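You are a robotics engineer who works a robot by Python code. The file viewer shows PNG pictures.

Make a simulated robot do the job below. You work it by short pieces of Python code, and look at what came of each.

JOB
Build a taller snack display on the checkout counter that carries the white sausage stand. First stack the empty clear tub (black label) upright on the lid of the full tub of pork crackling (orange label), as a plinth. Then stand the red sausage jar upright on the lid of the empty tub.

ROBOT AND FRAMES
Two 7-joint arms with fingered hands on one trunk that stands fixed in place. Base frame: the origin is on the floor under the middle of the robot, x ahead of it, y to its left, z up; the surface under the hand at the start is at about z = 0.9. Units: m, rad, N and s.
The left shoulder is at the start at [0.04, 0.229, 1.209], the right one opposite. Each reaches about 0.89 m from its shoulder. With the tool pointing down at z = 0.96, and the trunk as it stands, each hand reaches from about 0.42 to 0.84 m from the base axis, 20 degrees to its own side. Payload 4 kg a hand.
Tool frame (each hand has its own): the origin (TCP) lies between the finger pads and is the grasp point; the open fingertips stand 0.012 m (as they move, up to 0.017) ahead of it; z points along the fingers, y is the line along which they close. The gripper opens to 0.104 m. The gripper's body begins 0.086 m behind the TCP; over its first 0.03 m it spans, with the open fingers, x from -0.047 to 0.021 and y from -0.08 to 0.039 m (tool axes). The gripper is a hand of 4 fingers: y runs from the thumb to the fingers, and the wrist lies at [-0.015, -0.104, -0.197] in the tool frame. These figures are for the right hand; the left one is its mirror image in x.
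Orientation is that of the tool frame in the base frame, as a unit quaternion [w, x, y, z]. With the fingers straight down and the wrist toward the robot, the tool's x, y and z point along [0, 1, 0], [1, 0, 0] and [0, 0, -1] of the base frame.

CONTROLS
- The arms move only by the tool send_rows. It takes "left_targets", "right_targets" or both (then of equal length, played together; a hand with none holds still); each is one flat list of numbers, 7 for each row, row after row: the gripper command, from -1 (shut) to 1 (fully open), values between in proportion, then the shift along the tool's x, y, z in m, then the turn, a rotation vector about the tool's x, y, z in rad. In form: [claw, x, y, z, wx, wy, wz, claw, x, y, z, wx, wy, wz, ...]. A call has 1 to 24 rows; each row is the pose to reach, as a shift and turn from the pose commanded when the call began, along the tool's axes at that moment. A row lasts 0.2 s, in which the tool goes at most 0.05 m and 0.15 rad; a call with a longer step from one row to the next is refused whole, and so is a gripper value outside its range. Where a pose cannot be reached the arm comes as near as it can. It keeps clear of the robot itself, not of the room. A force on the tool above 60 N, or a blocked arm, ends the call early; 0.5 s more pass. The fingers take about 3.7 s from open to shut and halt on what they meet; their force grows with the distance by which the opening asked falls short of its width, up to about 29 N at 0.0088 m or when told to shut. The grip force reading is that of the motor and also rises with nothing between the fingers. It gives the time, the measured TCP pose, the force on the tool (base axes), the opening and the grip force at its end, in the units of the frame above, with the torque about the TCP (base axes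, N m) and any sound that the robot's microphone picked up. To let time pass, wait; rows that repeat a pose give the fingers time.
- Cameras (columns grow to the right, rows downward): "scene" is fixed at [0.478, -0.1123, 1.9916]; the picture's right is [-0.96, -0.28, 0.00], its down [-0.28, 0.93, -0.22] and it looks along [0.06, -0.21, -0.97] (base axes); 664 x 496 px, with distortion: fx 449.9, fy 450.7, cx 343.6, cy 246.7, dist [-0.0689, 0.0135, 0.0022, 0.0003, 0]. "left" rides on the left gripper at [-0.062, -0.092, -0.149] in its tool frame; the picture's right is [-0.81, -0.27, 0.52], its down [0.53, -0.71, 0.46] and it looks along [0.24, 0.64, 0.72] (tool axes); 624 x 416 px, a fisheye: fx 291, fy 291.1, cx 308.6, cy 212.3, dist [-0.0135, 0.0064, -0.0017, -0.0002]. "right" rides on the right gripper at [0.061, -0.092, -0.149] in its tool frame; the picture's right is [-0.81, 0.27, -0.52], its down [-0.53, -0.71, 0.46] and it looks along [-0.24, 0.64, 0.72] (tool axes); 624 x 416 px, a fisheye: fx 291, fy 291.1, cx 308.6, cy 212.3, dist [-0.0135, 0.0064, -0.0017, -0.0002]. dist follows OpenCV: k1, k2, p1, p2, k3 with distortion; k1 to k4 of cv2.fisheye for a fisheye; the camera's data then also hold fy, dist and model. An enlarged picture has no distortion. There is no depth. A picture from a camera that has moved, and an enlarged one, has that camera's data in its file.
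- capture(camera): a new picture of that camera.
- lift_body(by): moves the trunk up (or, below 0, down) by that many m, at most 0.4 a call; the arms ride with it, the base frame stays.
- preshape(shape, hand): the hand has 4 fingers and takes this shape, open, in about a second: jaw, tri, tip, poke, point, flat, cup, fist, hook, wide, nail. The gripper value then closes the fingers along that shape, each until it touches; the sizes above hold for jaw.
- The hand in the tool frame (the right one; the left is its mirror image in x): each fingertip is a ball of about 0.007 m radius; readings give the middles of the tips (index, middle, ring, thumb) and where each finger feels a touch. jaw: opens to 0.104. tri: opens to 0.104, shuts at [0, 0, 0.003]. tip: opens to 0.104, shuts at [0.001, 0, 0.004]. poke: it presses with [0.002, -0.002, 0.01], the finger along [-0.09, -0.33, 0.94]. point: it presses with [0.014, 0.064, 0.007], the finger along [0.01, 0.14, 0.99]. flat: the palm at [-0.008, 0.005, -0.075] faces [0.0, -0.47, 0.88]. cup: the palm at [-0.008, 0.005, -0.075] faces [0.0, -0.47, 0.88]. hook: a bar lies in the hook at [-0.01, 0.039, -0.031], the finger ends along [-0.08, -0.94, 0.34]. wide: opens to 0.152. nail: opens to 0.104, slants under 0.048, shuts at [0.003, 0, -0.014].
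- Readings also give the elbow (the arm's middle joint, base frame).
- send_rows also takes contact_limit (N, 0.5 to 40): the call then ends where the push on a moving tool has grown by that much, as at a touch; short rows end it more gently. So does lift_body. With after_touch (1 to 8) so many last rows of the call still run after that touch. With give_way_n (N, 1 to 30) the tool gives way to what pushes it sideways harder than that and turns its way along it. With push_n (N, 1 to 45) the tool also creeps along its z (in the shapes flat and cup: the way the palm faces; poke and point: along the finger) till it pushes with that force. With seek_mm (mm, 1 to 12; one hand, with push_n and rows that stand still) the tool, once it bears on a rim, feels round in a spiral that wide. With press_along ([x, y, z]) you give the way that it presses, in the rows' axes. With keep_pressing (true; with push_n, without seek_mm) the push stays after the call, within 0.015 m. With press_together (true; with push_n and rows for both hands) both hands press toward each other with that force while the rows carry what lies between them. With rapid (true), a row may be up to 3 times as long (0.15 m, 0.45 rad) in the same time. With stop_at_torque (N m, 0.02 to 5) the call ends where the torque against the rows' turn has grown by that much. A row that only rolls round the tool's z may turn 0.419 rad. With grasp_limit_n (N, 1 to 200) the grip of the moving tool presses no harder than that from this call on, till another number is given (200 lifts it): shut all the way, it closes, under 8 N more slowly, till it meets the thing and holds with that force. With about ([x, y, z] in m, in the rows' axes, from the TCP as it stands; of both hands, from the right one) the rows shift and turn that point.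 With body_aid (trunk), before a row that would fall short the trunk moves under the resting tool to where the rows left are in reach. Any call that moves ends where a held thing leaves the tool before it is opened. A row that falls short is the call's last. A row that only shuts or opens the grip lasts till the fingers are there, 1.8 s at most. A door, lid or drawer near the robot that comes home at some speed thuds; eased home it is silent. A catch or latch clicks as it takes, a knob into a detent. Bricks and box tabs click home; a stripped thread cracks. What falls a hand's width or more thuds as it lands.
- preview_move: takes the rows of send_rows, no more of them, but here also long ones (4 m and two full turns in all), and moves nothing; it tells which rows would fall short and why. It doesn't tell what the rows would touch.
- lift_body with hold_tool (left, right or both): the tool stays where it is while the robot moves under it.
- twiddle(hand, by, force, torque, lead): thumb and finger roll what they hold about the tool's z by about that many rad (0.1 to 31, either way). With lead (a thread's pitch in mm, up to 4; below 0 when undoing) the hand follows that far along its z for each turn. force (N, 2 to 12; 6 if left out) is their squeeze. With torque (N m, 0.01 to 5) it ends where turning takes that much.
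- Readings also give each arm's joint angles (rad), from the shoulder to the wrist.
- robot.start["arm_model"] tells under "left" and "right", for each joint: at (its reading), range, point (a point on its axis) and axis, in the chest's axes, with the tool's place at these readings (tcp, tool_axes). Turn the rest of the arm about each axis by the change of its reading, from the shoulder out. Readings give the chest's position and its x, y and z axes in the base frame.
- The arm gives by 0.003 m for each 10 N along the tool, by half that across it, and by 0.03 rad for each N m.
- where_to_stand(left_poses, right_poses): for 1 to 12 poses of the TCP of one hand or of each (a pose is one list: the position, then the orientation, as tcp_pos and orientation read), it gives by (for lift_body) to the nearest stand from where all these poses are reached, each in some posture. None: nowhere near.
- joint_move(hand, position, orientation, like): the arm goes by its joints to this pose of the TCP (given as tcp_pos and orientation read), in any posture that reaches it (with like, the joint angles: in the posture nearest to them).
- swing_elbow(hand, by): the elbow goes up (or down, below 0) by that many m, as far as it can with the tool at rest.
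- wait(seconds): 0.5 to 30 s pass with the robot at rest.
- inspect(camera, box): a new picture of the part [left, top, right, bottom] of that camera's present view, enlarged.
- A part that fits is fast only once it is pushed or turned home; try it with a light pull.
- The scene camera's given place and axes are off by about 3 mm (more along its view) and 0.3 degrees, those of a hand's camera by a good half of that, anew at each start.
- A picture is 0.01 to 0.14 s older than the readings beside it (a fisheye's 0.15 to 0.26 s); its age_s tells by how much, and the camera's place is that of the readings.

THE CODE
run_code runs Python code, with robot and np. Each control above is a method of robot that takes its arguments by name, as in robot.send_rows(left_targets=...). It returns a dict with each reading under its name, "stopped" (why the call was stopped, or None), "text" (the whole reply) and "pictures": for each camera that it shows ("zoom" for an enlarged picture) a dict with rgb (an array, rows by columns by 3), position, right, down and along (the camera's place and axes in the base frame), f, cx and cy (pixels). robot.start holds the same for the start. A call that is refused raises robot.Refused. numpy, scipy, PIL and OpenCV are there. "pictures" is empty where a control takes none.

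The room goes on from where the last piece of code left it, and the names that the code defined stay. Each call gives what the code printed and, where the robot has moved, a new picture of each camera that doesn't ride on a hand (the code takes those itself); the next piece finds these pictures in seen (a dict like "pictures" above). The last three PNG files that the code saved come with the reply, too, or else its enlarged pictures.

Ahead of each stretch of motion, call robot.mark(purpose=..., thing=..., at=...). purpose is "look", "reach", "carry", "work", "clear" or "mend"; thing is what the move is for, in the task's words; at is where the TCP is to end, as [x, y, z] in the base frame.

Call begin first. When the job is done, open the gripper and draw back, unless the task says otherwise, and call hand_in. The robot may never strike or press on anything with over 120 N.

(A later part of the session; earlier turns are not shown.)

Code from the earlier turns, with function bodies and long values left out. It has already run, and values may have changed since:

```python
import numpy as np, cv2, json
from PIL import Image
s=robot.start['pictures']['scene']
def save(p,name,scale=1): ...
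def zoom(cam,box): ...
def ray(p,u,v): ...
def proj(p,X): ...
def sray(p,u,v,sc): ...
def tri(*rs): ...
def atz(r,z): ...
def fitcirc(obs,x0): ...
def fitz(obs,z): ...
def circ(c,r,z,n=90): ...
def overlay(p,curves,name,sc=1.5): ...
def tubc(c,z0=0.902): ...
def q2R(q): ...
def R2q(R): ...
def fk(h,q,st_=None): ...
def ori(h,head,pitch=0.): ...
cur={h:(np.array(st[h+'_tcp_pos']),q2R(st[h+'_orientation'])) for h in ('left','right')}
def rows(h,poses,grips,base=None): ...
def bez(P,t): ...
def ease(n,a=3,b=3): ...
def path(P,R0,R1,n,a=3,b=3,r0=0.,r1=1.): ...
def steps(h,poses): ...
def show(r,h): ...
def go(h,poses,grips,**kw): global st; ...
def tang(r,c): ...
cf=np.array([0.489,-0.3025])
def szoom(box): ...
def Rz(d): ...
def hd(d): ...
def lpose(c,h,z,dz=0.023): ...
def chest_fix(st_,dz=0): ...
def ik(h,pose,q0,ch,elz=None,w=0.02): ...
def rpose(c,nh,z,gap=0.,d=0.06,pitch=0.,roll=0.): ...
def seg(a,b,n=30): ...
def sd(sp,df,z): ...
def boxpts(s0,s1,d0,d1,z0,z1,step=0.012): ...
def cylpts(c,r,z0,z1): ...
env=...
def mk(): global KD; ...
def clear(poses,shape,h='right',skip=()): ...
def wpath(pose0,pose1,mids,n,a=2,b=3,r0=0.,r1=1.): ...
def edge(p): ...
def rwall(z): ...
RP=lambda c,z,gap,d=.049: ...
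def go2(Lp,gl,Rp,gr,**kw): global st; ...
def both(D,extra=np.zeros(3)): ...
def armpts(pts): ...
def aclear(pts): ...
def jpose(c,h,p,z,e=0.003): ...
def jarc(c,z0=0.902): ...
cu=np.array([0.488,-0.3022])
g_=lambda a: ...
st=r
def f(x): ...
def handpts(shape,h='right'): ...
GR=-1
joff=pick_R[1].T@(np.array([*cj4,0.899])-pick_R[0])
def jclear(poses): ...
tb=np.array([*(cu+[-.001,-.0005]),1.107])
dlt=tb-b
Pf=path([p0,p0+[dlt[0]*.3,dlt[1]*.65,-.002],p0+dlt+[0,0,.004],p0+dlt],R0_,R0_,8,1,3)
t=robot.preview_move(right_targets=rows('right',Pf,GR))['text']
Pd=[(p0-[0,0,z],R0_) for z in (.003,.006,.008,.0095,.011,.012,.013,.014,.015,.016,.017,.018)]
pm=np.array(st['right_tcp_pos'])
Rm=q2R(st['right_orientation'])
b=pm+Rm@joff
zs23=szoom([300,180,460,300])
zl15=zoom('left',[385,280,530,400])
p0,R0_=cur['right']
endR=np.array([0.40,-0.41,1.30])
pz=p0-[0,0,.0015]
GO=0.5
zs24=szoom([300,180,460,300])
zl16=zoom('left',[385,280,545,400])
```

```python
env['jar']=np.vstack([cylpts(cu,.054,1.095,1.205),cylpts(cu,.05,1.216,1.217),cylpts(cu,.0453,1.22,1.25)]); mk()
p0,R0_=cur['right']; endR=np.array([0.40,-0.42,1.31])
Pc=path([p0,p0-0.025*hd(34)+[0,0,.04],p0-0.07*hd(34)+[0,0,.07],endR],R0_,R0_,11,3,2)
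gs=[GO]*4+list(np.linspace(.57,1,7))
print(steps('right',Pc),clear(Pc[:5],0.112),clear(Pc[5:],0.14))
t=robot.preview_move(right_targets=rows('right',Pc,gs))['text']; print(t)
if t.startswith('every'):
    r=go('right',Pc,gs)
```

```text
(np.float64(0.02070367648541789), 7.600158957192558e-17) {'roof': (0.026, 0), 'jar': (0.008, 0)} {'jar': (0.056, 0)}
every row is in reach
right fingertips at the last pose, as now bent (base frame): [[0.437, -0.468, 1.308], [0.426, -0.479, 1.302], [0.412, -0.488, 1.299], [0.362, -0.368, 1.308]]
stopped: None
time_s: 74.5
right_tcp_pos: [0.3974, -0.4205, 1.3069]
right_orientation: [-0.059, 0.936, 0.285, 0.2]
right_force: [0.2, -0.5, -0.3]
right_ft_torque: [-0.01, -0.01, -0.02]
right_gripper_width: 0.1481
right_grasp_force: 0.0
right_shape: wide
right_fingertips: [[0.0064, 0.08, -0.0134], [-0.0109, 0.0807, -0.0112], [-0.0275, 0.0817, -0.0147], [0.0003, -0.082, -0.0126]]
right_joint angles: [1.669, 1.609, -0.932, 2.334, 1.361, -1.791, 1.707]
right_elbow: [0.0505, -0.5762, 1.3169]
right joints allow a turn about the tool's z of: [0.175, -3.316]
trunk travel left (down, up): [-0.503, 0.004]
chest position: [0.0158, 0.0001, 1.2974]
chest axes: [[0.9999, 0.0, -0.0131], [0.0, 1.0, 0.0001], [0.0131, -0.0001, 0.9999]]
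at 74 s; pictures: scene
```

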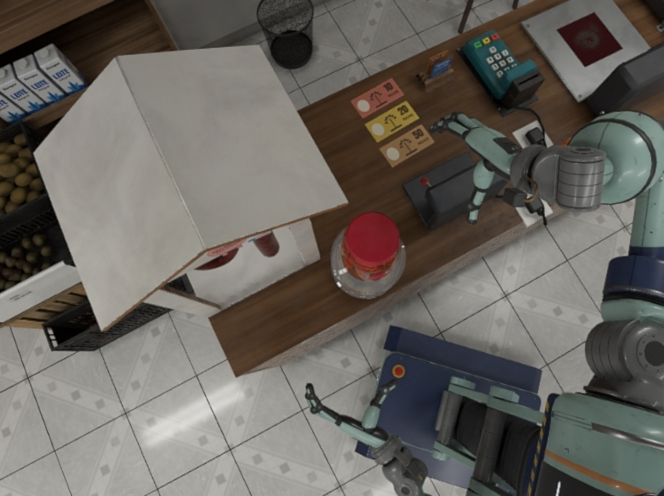

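```python
sf=robot.capture(camera='scene')['pictures']['scene']
a0=np.asarray(s['rgb']).astype(float); a1=np.asarray(sf['rgb']).astype(float); a1*=np.median(a0)/np.median(a1)
df=np.clip(np.abs(cv2.GaussianBlur(a0-a1,(3,3),0))*4,0,255)
Image.fromarray(np.hstack([np.asarray(sf['rgb']),df.astype(np.uint8)])).save('a.png')
zs25=szoom([300,140,540,320]); overlay(zs25,jarc(cu,1.095)+[circ(cu,.0765,1.09),circ(cf,.0765,.994)],'b.png',1.7)
lf=robot.capture(camera='left')['pictures']['left']; rf=robot.capture(camera='right')['pictures']['right']
Image.fromarray(np.hstack([lf['rgb'],rf['rgb']])).resize((1872,624),Image.LANCZOS).save('c.png')
```

```text
at 74 s; pictures: a.png, b.png, c.png
```

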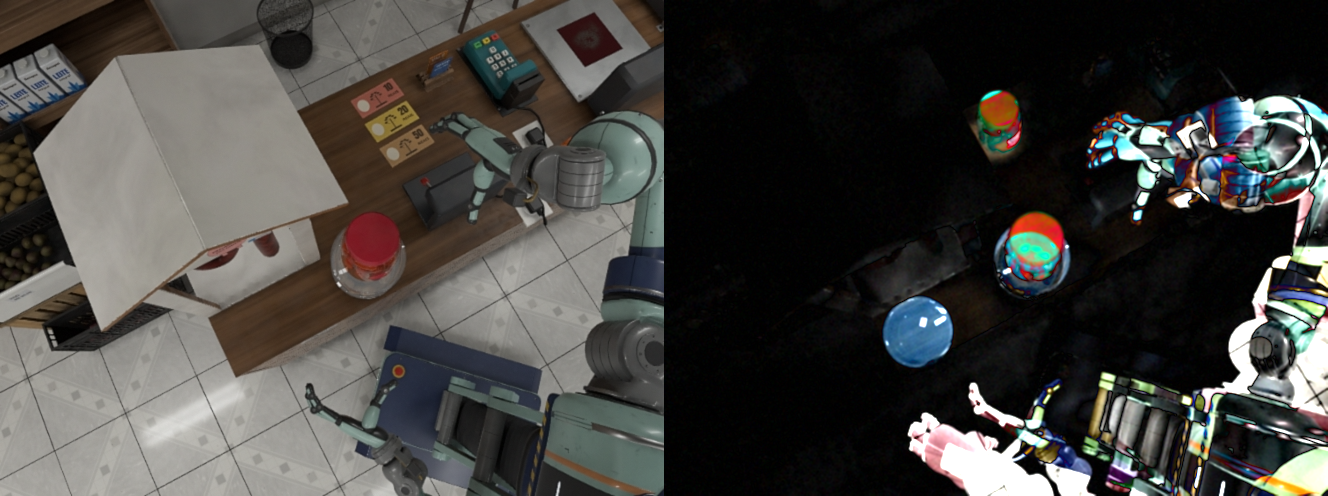

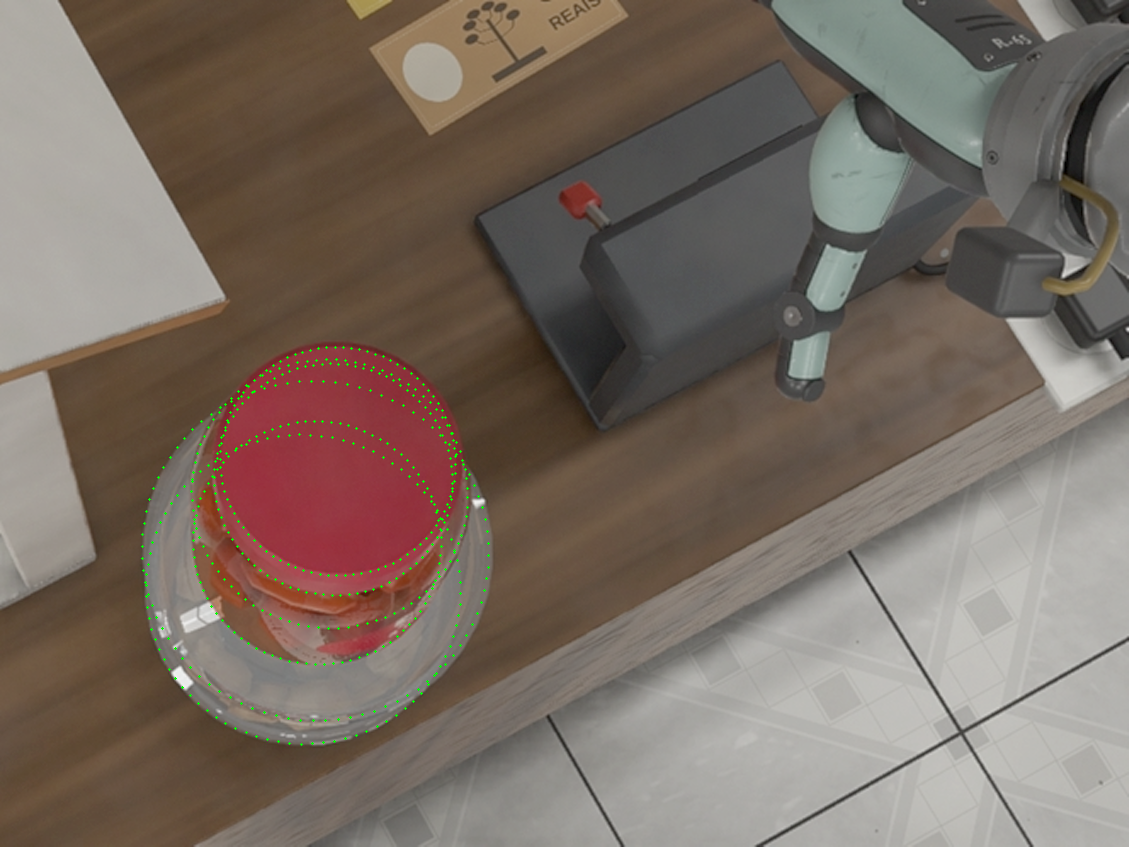

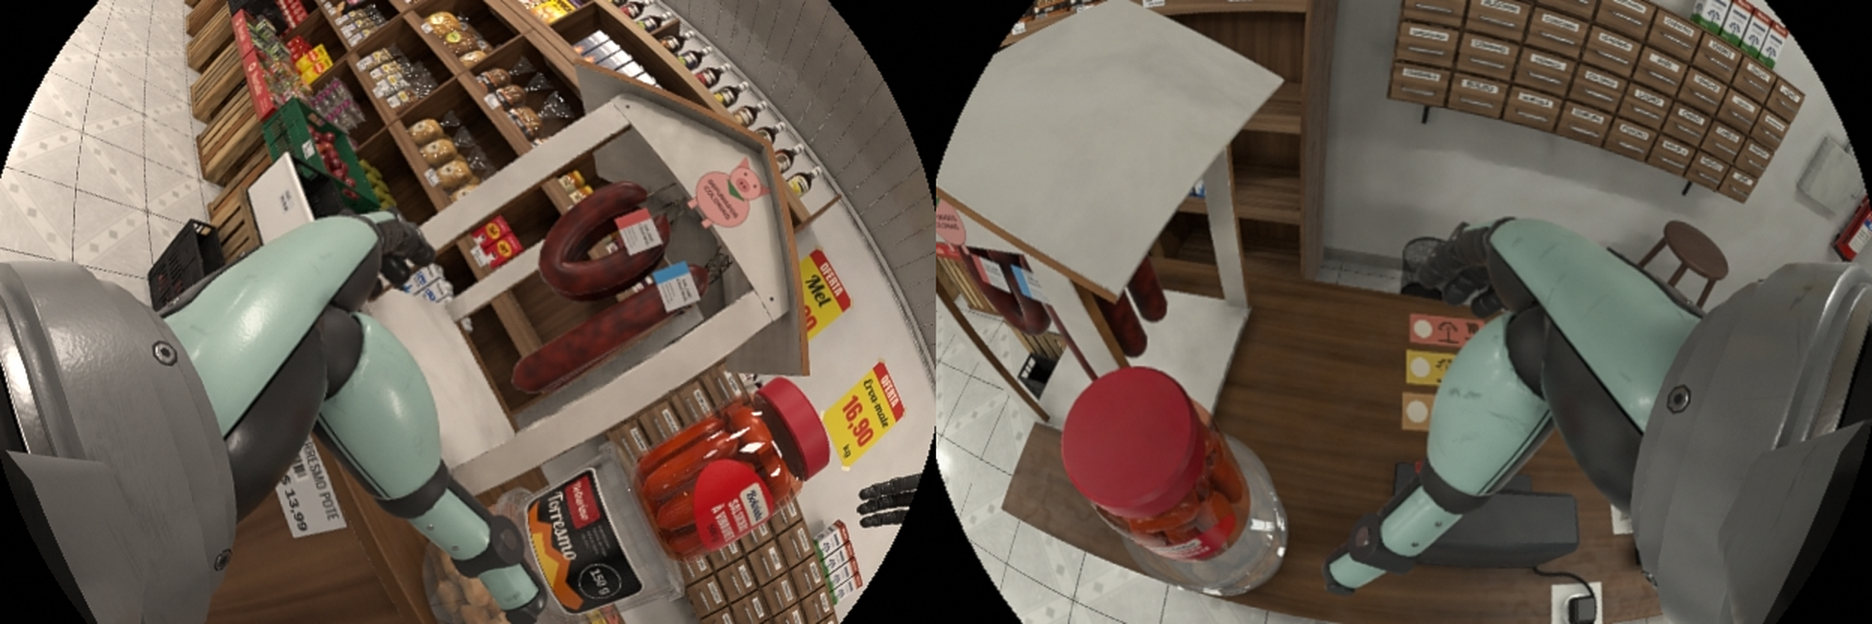

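Request:
hand_in()

```text
Handed in.
```

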